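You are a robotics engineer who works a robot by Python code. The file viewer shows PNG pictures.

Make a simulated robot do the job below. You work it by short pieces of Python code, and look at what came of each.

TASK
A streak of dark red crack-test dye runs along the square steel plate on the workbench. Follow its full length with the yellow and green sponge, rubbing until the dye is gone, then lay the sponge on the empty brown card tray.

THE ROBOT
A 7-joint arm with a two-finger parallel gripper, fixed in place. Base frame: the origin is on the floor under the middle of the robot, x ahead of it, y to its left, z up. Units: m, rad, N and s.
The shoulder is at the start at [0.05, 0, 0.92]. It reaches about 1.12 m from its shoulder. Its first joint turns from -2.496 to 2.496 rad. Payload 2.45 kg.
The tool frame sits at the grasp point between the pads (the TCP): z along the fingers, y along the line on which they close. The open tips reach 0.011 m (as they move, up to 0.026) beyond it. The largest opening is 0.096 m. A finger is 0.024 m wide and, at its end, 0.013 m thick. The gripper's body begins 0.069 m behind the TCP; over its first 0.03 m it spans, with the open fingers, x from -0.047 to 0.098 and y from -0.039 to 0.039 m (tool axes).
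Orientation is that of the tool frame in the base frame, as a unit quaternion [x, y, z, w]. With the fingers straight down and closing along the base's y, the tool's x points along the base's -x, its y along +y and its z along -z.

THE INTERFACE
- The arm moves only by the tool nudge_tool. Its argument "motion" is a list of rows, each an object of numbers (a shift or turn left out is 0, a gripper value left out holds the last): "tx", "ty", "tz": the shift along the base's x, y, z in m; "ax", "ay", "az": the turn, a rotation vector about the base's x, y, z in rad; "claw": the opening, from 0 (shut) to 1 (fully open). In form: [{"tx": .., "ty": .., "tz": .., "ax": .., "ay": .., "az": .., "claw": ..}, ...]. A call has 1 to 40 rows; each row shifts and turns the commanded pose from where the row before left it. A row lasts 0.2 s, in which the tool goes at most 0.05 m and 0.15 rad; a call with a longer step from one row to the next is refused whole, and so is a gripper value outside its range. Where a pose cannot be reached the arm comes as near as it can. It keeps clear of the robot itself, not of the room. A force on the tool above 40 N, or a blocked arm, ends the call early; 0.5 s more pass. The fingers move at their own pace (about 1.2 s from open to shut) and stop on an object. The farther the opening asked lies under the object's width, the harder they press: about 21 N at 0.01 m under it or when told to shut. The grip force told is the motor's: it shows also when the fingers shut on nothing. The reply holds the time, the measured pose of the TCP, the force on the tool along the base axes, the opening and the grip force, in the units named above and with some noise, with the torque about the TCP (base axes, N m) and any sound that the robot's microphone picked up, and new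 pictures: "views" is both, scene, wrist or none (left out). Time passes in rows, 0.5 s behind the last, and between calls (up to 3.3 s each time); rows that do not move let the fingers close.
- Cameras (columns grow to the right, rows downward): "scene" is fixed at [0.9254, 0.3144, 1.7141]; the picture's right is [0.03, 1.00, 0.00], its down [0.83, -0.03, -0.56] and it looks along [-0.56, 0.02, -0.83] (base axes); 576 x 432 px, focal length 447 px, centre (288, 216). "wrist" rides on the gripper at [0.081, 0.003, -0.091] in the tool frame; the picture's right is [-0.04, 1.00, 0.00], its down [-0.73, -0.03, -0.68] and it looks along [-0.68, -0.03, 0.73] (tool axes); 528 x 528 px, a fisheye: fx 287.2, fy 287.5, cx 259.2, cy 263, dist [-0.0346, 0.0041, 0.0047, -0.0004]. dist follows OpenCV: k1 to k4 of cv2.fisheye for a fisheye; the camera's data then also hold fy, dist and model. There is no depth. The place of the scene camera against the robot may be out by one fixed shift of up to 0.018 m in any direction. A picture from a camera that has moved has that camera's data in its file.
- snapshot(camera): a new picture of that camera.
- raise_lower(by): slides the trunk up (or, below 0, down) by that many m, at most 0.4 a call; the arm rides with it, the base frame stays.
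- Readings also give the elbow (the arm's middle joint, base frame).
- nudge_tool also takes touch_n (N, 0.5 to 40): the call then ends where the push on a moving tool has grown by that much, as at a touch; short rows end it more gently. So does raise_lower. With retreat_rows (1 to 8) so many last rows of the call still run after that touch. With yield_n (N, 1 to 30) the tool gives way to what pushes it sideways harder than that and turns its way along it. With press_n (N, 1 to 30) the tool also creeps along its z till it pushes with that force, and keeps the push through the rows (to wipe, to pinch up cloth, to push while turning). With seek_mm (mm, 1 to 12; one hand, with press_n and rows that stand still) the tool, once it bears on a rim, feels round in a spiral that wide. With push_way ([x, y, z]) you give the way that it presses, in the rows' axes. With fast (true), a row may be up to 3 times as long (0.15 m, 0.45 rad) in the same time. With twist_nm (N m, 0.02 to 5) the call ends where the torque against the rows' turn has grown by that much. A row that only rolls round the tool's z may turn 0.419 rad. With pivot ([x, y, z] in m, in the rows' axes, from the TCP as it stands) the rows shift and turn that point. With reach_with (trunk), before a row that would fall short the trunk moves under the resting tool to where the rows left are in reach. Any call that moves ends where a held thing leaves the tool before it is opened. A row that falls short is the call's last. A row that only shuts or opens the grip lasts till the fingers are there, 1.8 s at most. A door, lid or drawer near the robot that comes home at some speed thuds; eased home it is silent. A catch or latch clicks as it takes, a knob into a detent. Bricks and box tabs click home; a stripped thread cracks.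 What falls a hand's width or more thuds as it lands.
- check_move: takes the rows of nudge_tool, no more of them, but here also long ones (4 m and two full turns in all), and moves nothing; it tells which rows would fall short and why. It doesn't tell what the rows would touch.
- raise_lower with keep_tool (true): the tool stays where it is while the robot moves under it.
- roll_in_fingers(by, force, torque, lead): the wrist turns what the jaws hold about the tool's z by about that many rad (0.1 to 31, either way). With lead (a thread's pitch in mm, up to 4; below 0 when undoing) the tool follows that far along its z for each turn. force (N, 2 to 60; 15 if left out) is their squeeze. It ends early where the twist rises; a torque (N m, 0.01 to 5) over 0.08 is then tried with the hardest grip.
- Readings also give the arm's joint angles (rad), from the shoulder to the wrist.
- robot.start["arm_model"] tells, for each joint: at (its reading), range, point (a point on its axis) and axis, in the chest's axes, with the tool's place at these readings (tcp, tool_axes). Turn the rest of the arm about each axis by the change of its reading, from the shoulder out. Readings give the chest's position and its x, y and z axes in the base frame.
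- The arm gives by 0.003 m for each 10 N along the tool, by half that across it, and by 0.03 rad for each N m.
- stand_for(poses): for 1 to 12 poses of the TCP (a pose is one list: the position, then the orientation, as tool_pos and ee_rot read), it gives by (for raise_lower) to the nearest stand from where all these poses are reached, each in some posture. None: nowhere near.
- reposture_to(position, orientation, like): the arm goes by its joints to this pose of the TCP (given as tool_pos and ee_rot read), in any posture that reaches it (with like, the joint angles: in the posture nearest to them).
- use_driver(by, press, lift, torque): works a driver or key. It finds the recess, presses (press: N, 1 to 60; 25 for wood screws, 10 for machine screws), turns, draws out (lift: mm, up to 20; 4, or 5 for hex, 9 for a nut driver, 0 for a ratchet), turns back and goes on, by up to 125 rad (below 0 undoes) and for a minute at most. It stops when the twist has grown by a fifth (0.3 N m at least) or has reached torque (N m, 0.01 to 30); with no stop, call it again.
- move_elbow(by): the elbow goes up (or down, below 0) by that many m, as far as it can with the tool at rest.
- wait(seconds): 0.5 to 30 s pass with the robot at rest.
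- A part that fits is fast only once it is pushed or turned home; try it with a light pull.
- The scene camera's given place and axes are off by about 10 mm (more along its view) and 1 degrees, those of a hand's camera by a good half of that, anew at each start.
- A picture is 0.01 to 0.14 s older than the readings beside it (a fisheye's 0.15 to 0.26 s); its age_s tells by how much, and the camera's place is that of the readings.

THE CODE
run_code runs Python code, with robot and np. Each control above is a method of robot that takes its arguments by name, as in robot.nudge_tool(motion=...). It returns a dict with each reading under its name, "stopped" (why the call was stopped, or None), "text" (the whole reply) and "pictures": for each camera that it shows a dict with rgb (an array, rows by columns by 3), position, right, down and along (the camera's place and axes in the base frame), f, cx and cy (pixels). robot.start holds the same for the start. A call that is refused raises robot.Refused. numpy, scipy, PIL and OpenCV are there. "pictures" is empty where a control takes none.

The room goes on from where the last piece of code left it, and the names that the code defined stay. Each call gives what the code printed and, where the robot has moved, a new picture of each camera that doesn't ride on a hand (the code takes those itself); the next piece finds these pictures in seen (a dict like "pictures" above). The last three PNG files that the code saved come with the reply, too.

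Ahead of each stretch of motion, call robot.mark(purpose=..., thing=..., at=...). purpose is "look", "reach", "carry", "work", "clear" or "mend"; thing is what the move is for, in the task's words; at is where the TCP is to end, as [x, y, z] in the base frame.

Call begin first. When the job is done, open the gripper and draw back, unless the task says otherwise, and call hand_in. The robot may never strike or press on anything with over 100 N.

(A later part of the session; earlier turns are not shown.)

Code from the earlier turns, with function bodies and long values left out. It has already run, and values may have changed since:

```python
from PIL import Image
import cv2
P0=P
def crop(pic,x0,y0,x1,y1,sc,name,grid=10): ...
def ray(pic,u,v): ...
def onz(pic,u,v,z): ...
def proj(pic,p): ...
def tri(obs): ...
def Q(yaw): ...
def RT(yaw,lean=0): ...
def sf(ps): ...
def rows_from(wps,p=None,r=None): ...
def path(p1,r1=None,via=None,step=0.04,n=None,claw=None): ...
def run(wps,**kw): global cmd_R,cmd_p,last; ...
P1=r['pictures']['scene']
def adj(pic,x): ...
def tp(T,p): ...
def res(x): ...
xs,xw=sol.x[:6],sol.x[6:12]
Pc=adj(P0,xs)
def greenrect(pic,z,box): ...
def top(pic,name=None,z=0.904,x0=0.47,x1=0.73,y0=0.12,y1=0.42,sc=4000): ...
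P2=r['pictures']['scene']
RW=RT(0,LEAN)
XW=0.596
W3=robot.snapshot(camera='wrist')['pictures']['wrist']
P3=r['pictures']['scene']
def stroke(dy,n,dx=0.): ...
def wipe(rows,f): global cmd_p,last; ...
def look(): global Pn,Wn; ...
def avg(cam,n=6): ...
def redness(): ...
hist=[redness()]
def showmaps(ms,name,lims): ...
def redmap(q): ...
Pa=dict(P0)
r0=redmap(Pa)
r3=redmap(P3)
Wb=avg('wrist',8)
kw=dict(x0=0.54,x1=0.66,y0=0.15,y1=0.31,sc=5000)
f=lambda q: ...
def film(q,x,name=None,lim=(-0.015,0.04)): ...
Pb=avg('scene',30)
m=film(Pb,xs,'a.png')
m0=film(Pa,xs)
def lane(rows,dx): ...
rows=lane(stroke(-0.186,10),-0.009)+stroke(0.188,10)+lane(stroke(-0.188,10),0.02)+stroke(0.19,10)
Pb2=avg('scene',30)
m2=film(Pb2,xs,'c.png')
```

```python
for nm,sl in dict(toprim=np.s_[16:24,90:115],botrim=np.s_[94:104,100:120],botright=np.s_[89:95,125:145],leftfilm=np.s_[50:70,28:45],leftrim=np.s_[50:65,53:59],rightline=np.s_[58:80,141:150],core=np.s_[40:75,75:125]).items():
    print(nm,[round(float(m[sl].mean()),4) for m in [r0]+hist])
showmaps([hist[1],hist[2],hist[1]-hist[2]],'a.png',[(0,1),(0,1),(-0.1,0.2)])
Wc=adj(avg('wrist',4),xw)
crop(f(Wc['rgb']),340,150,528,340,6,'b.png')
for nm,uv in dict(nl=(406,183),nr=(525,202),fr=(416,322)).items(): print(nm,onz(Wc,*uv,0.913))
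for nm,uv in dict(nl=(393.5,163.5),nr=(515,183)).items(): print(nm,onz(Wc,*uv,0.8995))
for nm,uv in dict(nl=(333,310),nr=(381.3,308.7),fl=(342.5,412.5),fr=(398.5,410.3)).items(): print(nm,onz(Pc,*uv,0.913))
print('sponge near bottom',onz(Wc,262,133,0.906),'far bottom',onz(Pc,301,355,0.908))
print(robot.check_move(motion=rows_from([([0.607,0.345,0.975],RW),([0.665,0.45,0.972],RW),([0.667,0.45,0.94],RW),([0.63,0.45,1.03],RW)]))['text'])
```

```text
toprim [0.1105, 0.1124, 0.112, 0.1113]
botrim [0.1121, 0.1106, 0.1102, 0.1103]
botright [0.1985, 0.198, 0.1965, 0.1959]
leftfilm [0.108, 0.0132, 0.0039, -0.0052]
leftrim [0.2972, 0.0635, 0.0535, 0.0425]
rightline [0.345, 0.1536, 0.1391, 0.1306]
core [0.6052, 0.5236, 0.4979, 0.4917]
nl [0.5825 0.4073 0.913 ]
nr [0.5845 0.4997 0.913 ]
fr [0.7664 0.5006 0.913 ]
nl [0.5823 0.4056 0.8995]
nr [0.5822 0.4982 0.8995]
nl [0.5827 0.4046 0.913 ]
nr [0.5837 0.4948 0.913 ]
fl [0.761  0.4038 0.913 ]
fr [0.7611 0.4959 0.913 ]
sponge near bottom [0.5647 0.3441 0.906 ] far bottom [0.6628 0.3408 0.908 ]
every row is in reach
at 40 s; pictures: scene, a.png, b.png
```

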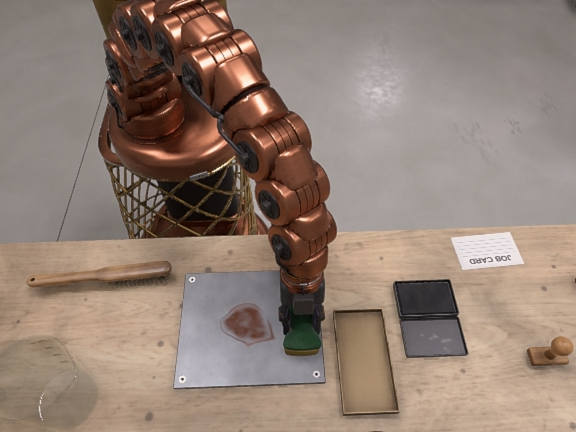

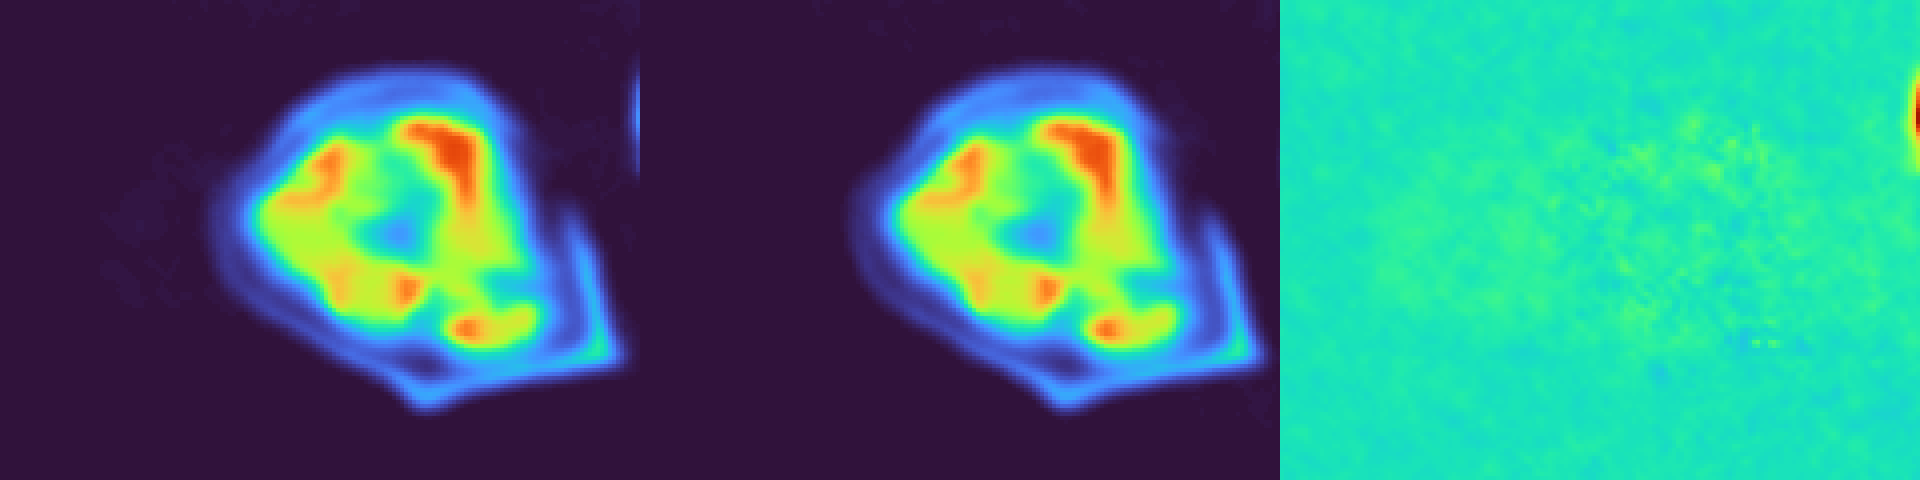

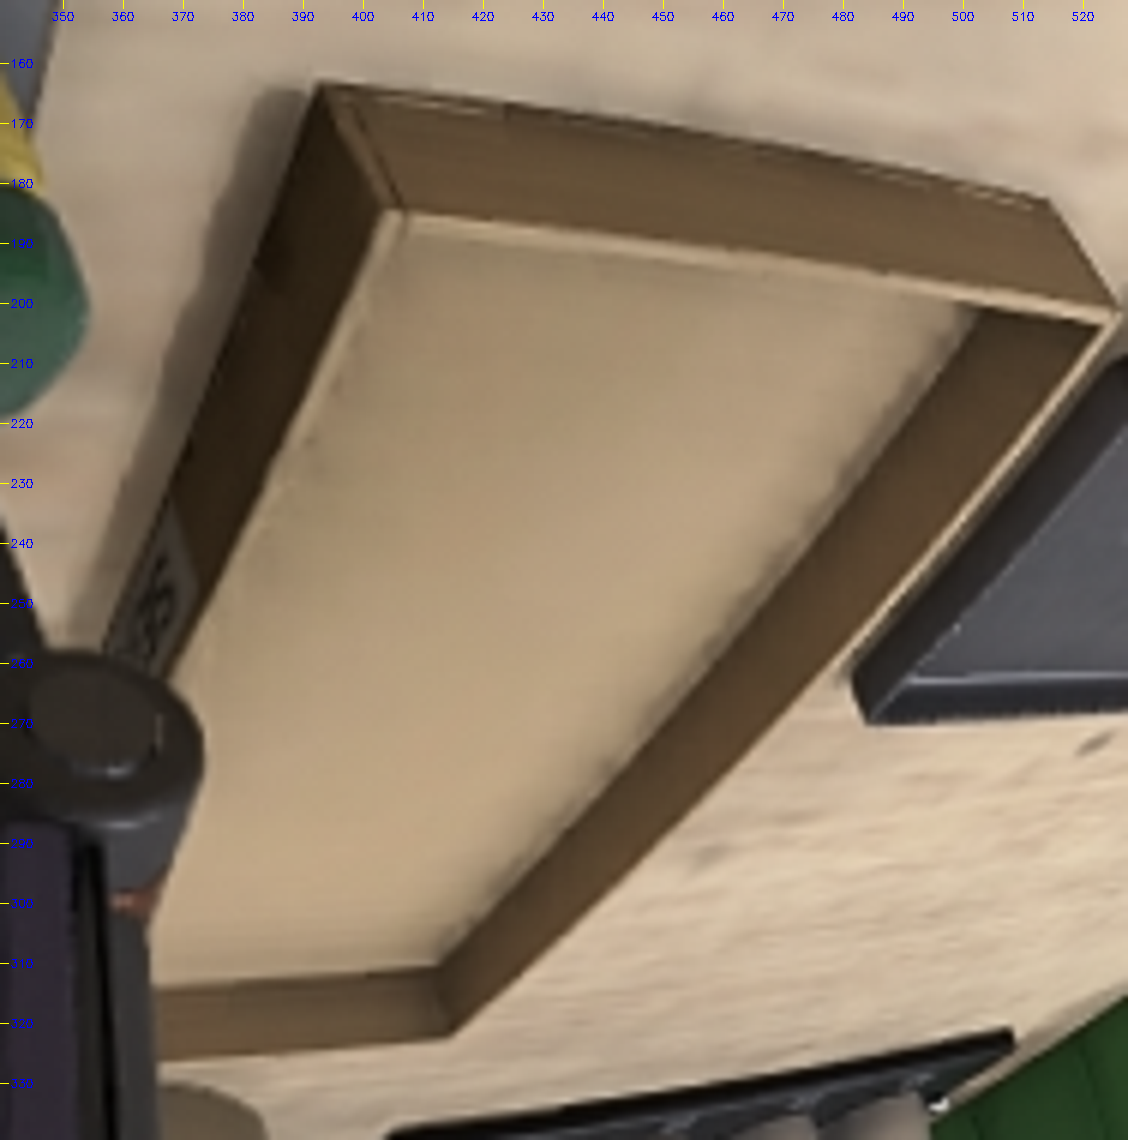

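```python
robot.mark(purpose='carry',thing='yellow and green sponge to the brown card tray',at=[0.664,0.451,0.942])
pp=path([0.664,0.451,0.963],RW,via=[[0.607,0.342,1.02],[0.66,0.451,1.0]],n=9)
print(np.array([p[0] for p in pp])); ck=robot.check_move(motion=rows_from(pp))['text']; print(ck)
if 'every row' in ck:
    r=run(pp)
    look(); Pb3=avg('scene',30); m3=film(Pb3,xs,'c.png'); crop(f(Pb3['rgb']),160,255,420,425,6,'b.png')
```

```text
[[0.6074 0.3425 0.9406]
 [0.6085 0.3449 0.9561]
 [0.6134 0.3549 0.9758]
 [0.6233 0.3751 0.9903]
 [0.6358 0.4001 0.9948]
 [0.648  0.4238 0.9907]
 [0.6577 0.4418 0.9807]
 [0.663  0.4501 0.9687]
 [0.664  0.451  0.963 ]]
every row is in reach
t: 42.6
tool_pos: [0.6638, 0.4542, 0.958]
ee_rot: [-0.001, 0.992, 0.0, 0.125]
contact_force: [0.5, -0.2, -0.5]
ft_torque: [-0.01, 0.01, 0.02]
grip_width: 0.0392
grip_force: 8.3
joint angles: [-0.628, 0.417, -0.047, 0.051, -0.134, 0.499, 0.719]
elbow: [0.4214, 0.3075, 1.2243]
joints allow a turn about the tool's z of: [2.443, -3.665]
trunk travel left (down, up): [-0.58, 0.06]
chest position: [-0.0001, 0.0009, 1.0038]
chest axes: [[1.0, 0.0, -0.0001], [0.0, 1.0, -0.0003], [0.0001, 0.0003, 1.0]]
at 43 s; pictures: scene, a.png, c.png, b.png
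```

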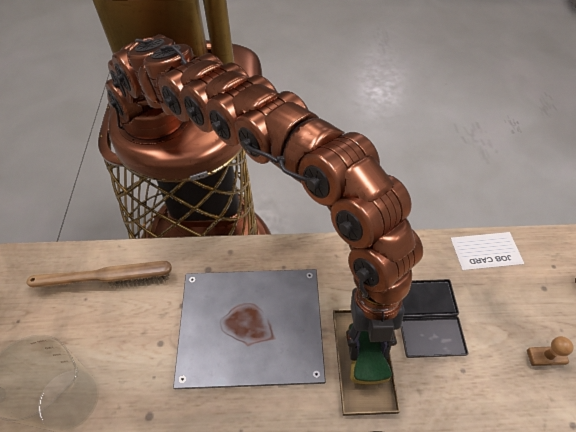

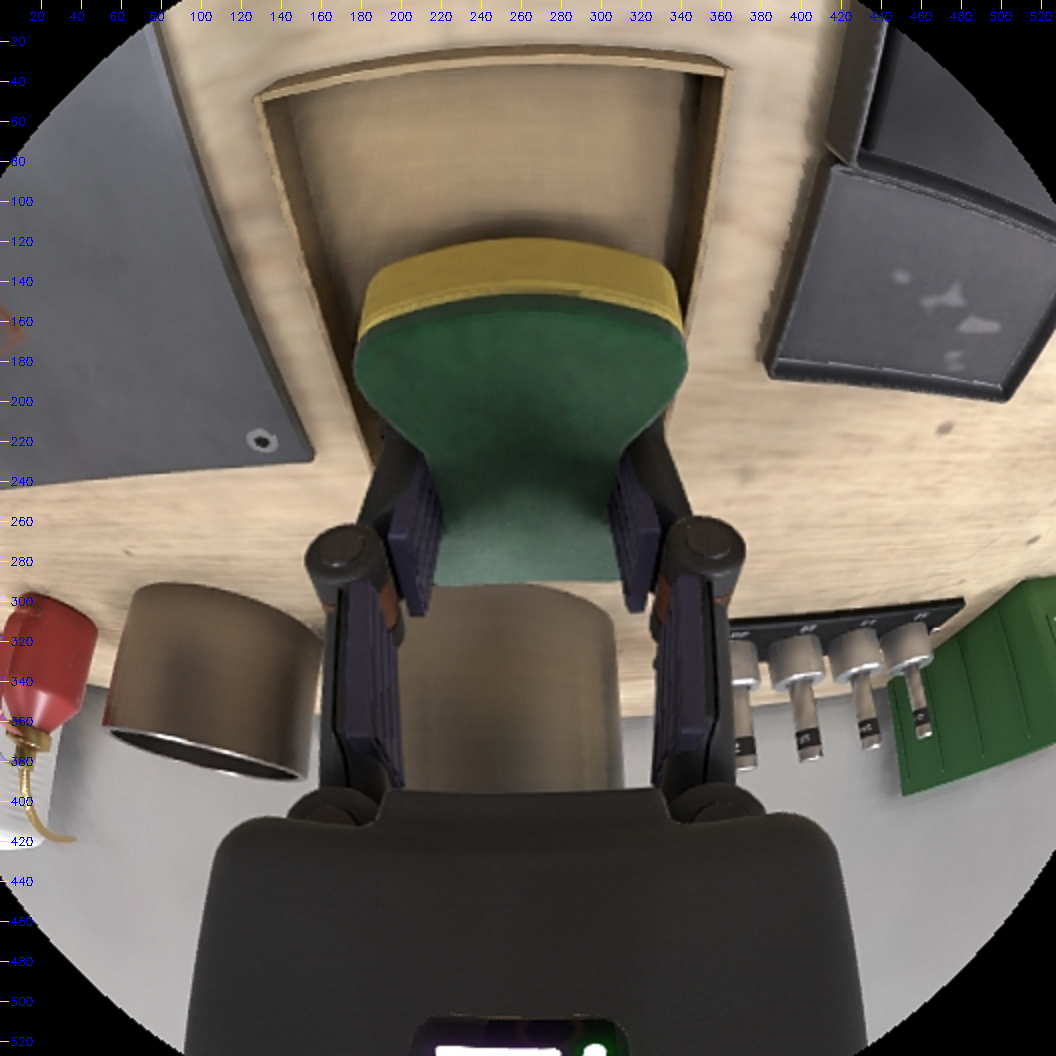

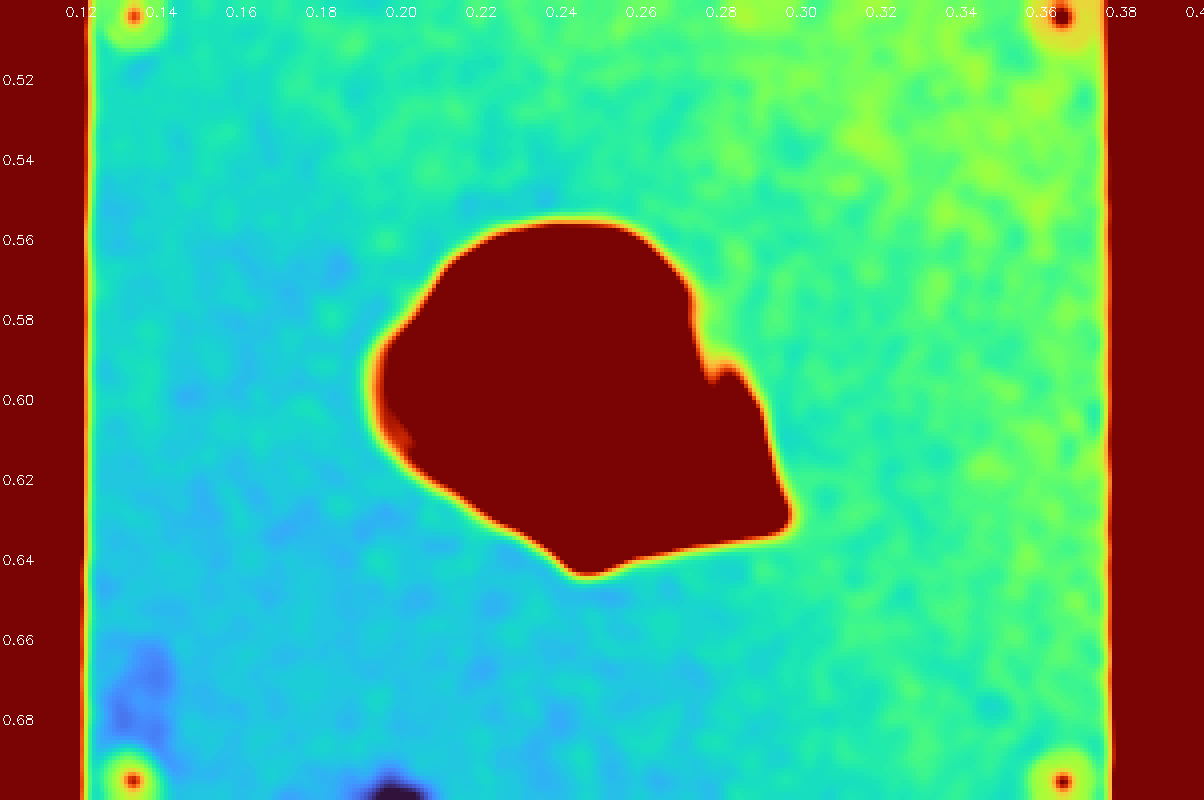

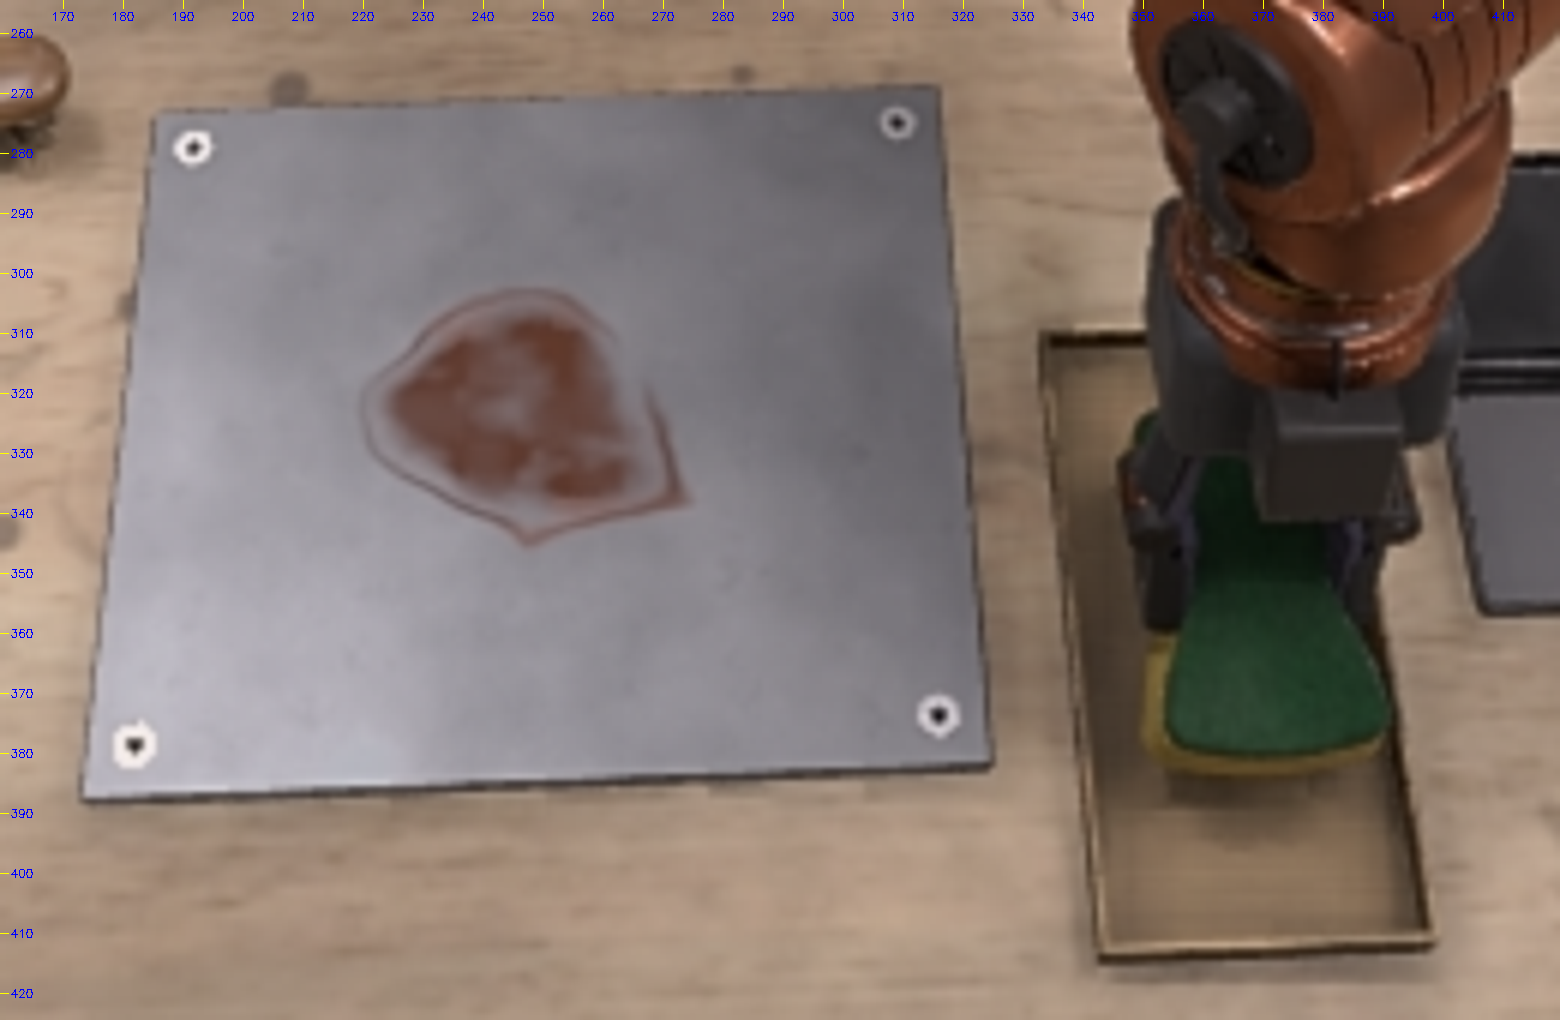

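```python
cmd_p=np.array(r['tool_pos'])
robot.mark(purpose='carry',thing='yellow and green sponge to the brown card tray',at=[0.664,0.451,0.943])
r=run(path([0.664,0.451,0.943],RW,n=3))
robot.mark(purpose='clear',thing='yellow and green sponge',at=[0.58,0.44,1.05])
r=run([(cmd_p,RW,0.85)])
look(); crop(Pn,320,290,440,425,8,'b.png')
```

```text
t: 43.7
tool_pos: [0.6648, 0.4502, 0.9434]
ee_rot: [-0.001, 0.992, 0.0, 0.125]
contact_force: [0.0, 0.7, 1.4]
ft_torque: [0.0, -0.03, 0.0]
grip_width: 0.0392
grip_force: 7.8
joint angles: [-0.627, 0.415, -0.047, 0.066, -0.134, 0.48, 0.721]
elbow: [0.4227, 0.3051, 1.223]
joints allow a turn about the tool's z of: [2.443, -3.665]
trunk travel left (down, up): [-0.58, 0.06]
chest position: [-0.0002, 0.0009, 1.0038]
chest axes: [[1.0, 0.0, 0.0], [0.0, 1.0, -0.0002], [0.0, 0.0002, 1.0]]
t: 44.7
tool_pos: [0.6643, 0.45, 0.9429]
ee_rot: [-0.001, 0.992, 0.0, 0.125]
contact_force: [-0.1, 0.9, -0.4]
mean force: [-0.22, 0.18, 0.11]
ft_torque: [-0.04, 0.03, -0.01]
grip_width: 0.082
grip_force: 0.1
joint angles: [-0.627, 0.414, -0.047, 0.068, -0.134, 0.48, 0.723]
elbow: [0.4227, 0.3051, 1.223]
joints allow a turn about the tool's z of: [2.443, -3.665]
trunk travel left (down, up): [-0.58, 0.06]
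chest position: [-0.0002, 0.0009, 1.0038]
chest axes: [[1.0, 0.0, 0.0], [0.0, 1.0, -0.0003], [0.0, 0.0003, 1.0]]
at 45 s; pictures: scene, a.png, b.png
```

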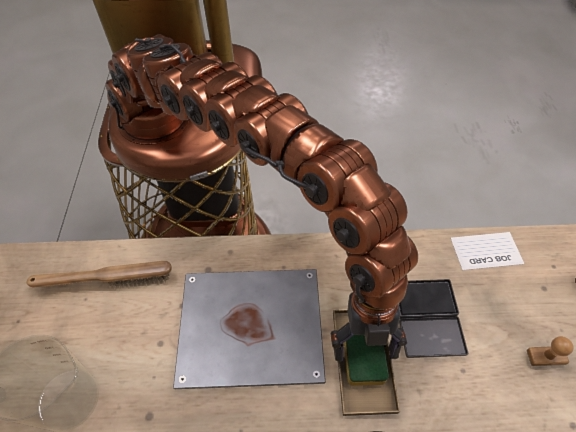

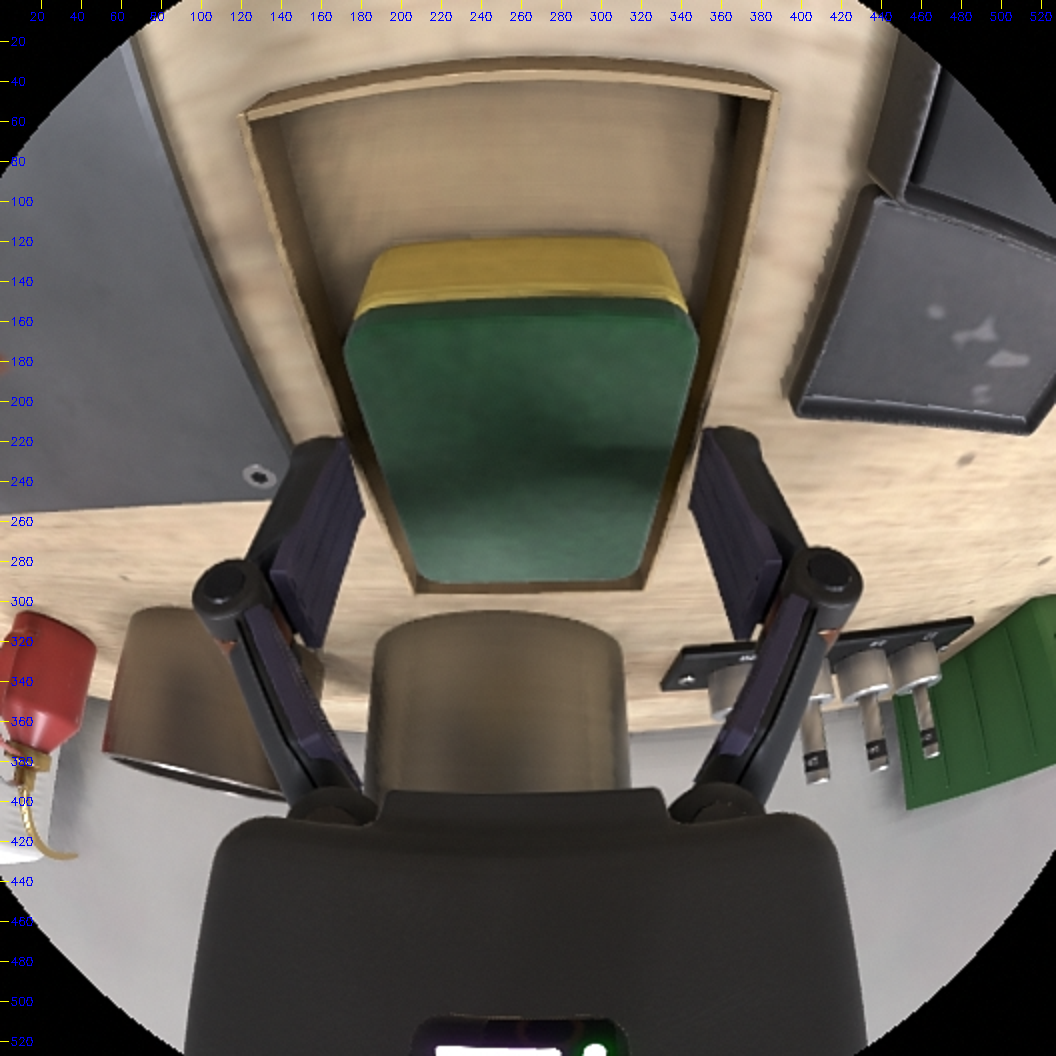

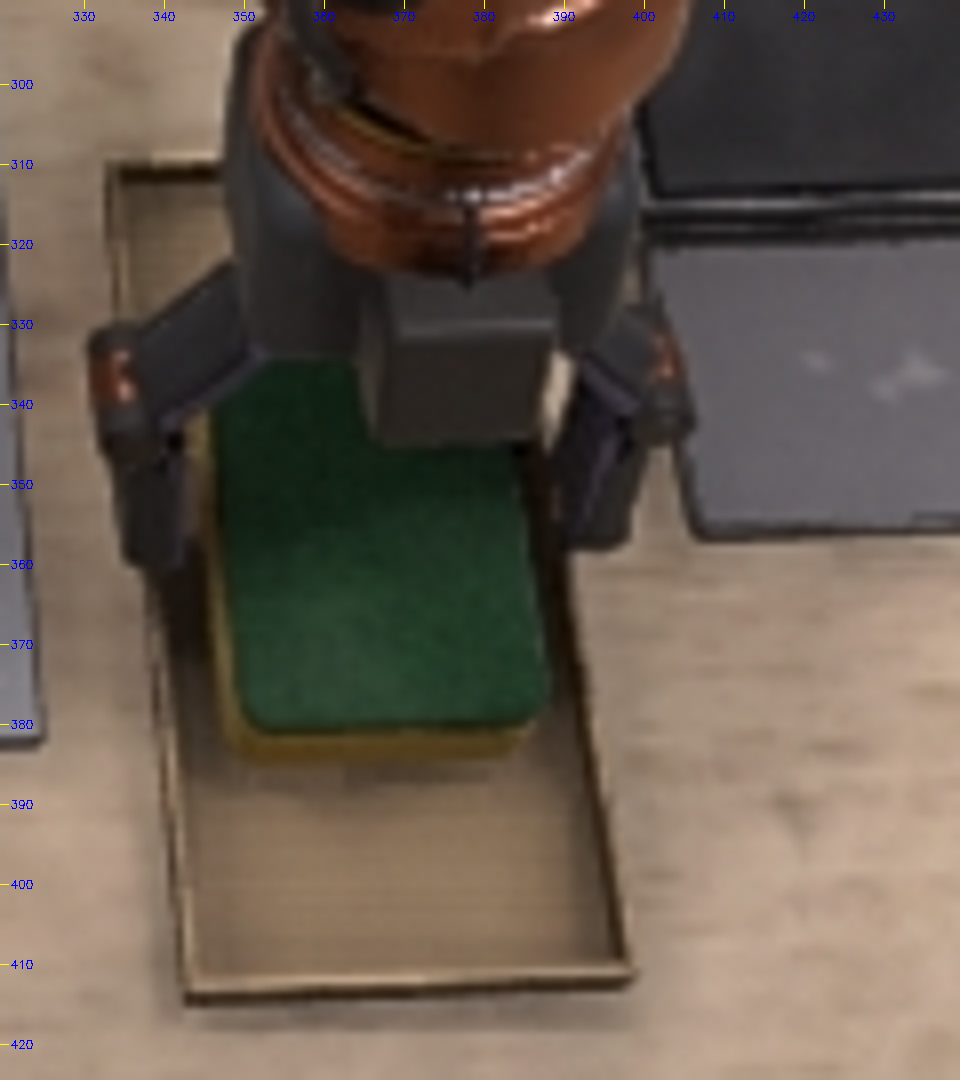

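```python
robot.mark(purpose='clear',thing='yellow and green sponge',at=[0.56,0.44,1.07])
pp=path([0.56,0.44,1.07],RW,via=[[0.645,0.451,1.03]],claw=1.0)
ck=robot.check_move(motion=rows_from(pp))['text']; print(ck)
if 'every row' in ck:
    r=run(pp); look(); q=avg('scene',10); crop(f(q['rgb']),0,200,576,432,3,'b.png',grid=0)
```

```text
every row is in reach
t: 46.6
tool_pos: [0.5602, 0.4395, 1.0709]
ee_rot: [-0.001, 0.992, -0.001, 0.125]
contact_force: [1.2, -0.2, -0.5]
ft_torque: [0.02, 0.05, 0.0]
grip_width: 0.0959
grip_force: 0.1
joint angles: [-0.67, 0.271, -0.079, 0.178, -0.072, 0.478, 0.799]
elbow: [0.3317, 0.2809, 1.356]
joints allow a turn about the tool's z of: [2.094, -3.665]
trunk travel left (down, up): [-0.58, 0.06]
chest position: [-0.0002, 0.0009, 1.0037]
chest axes: [[1.0, 0.0, 0.0], [0.0, 1.0, -0.0003], [0.0, 0.0003, 1.0]]
at 47 s; pictures: scene, a.png, b.png
```

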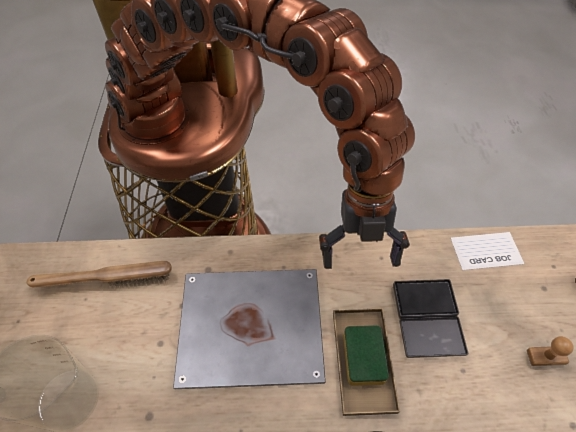

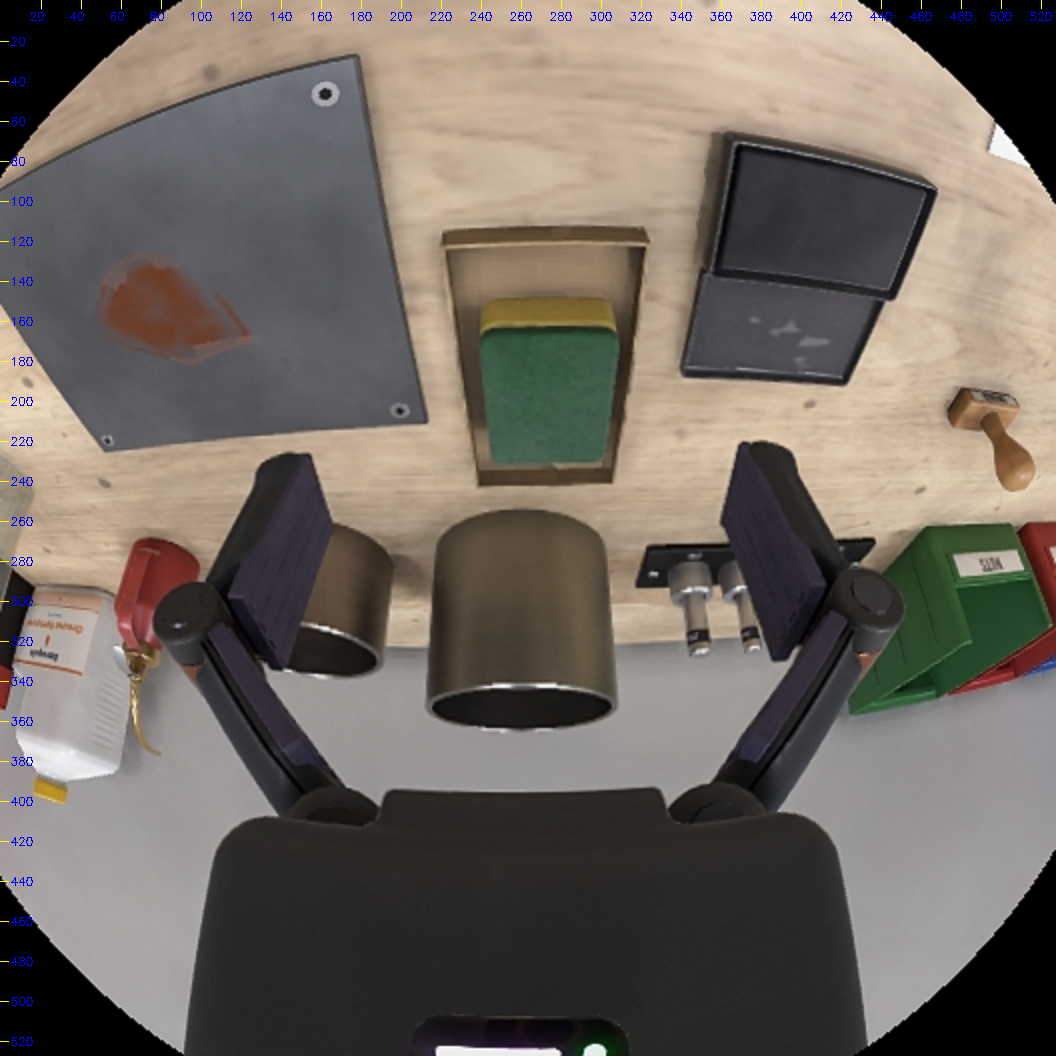

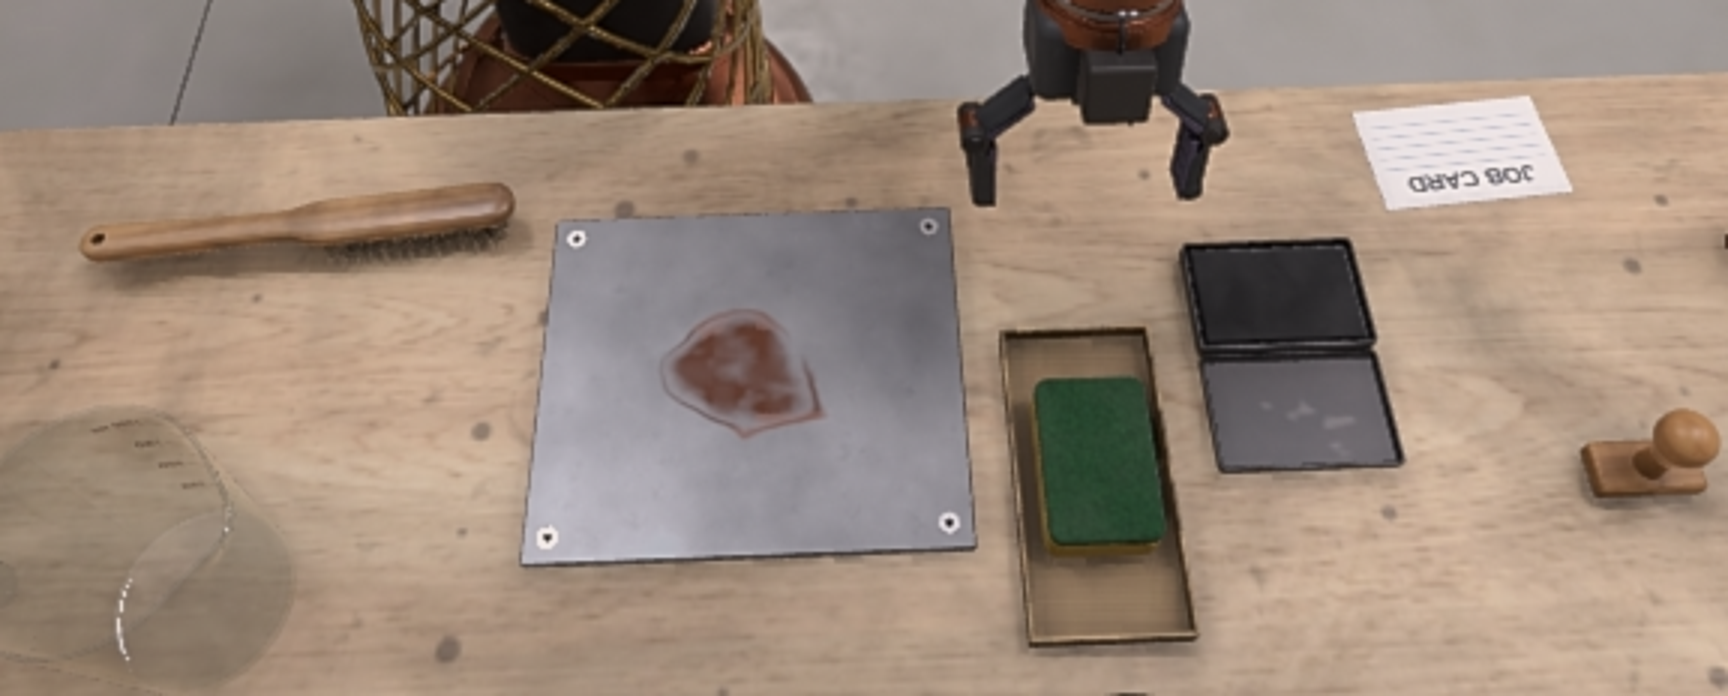

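Request:
hand_in()

```text
Handed in.
```

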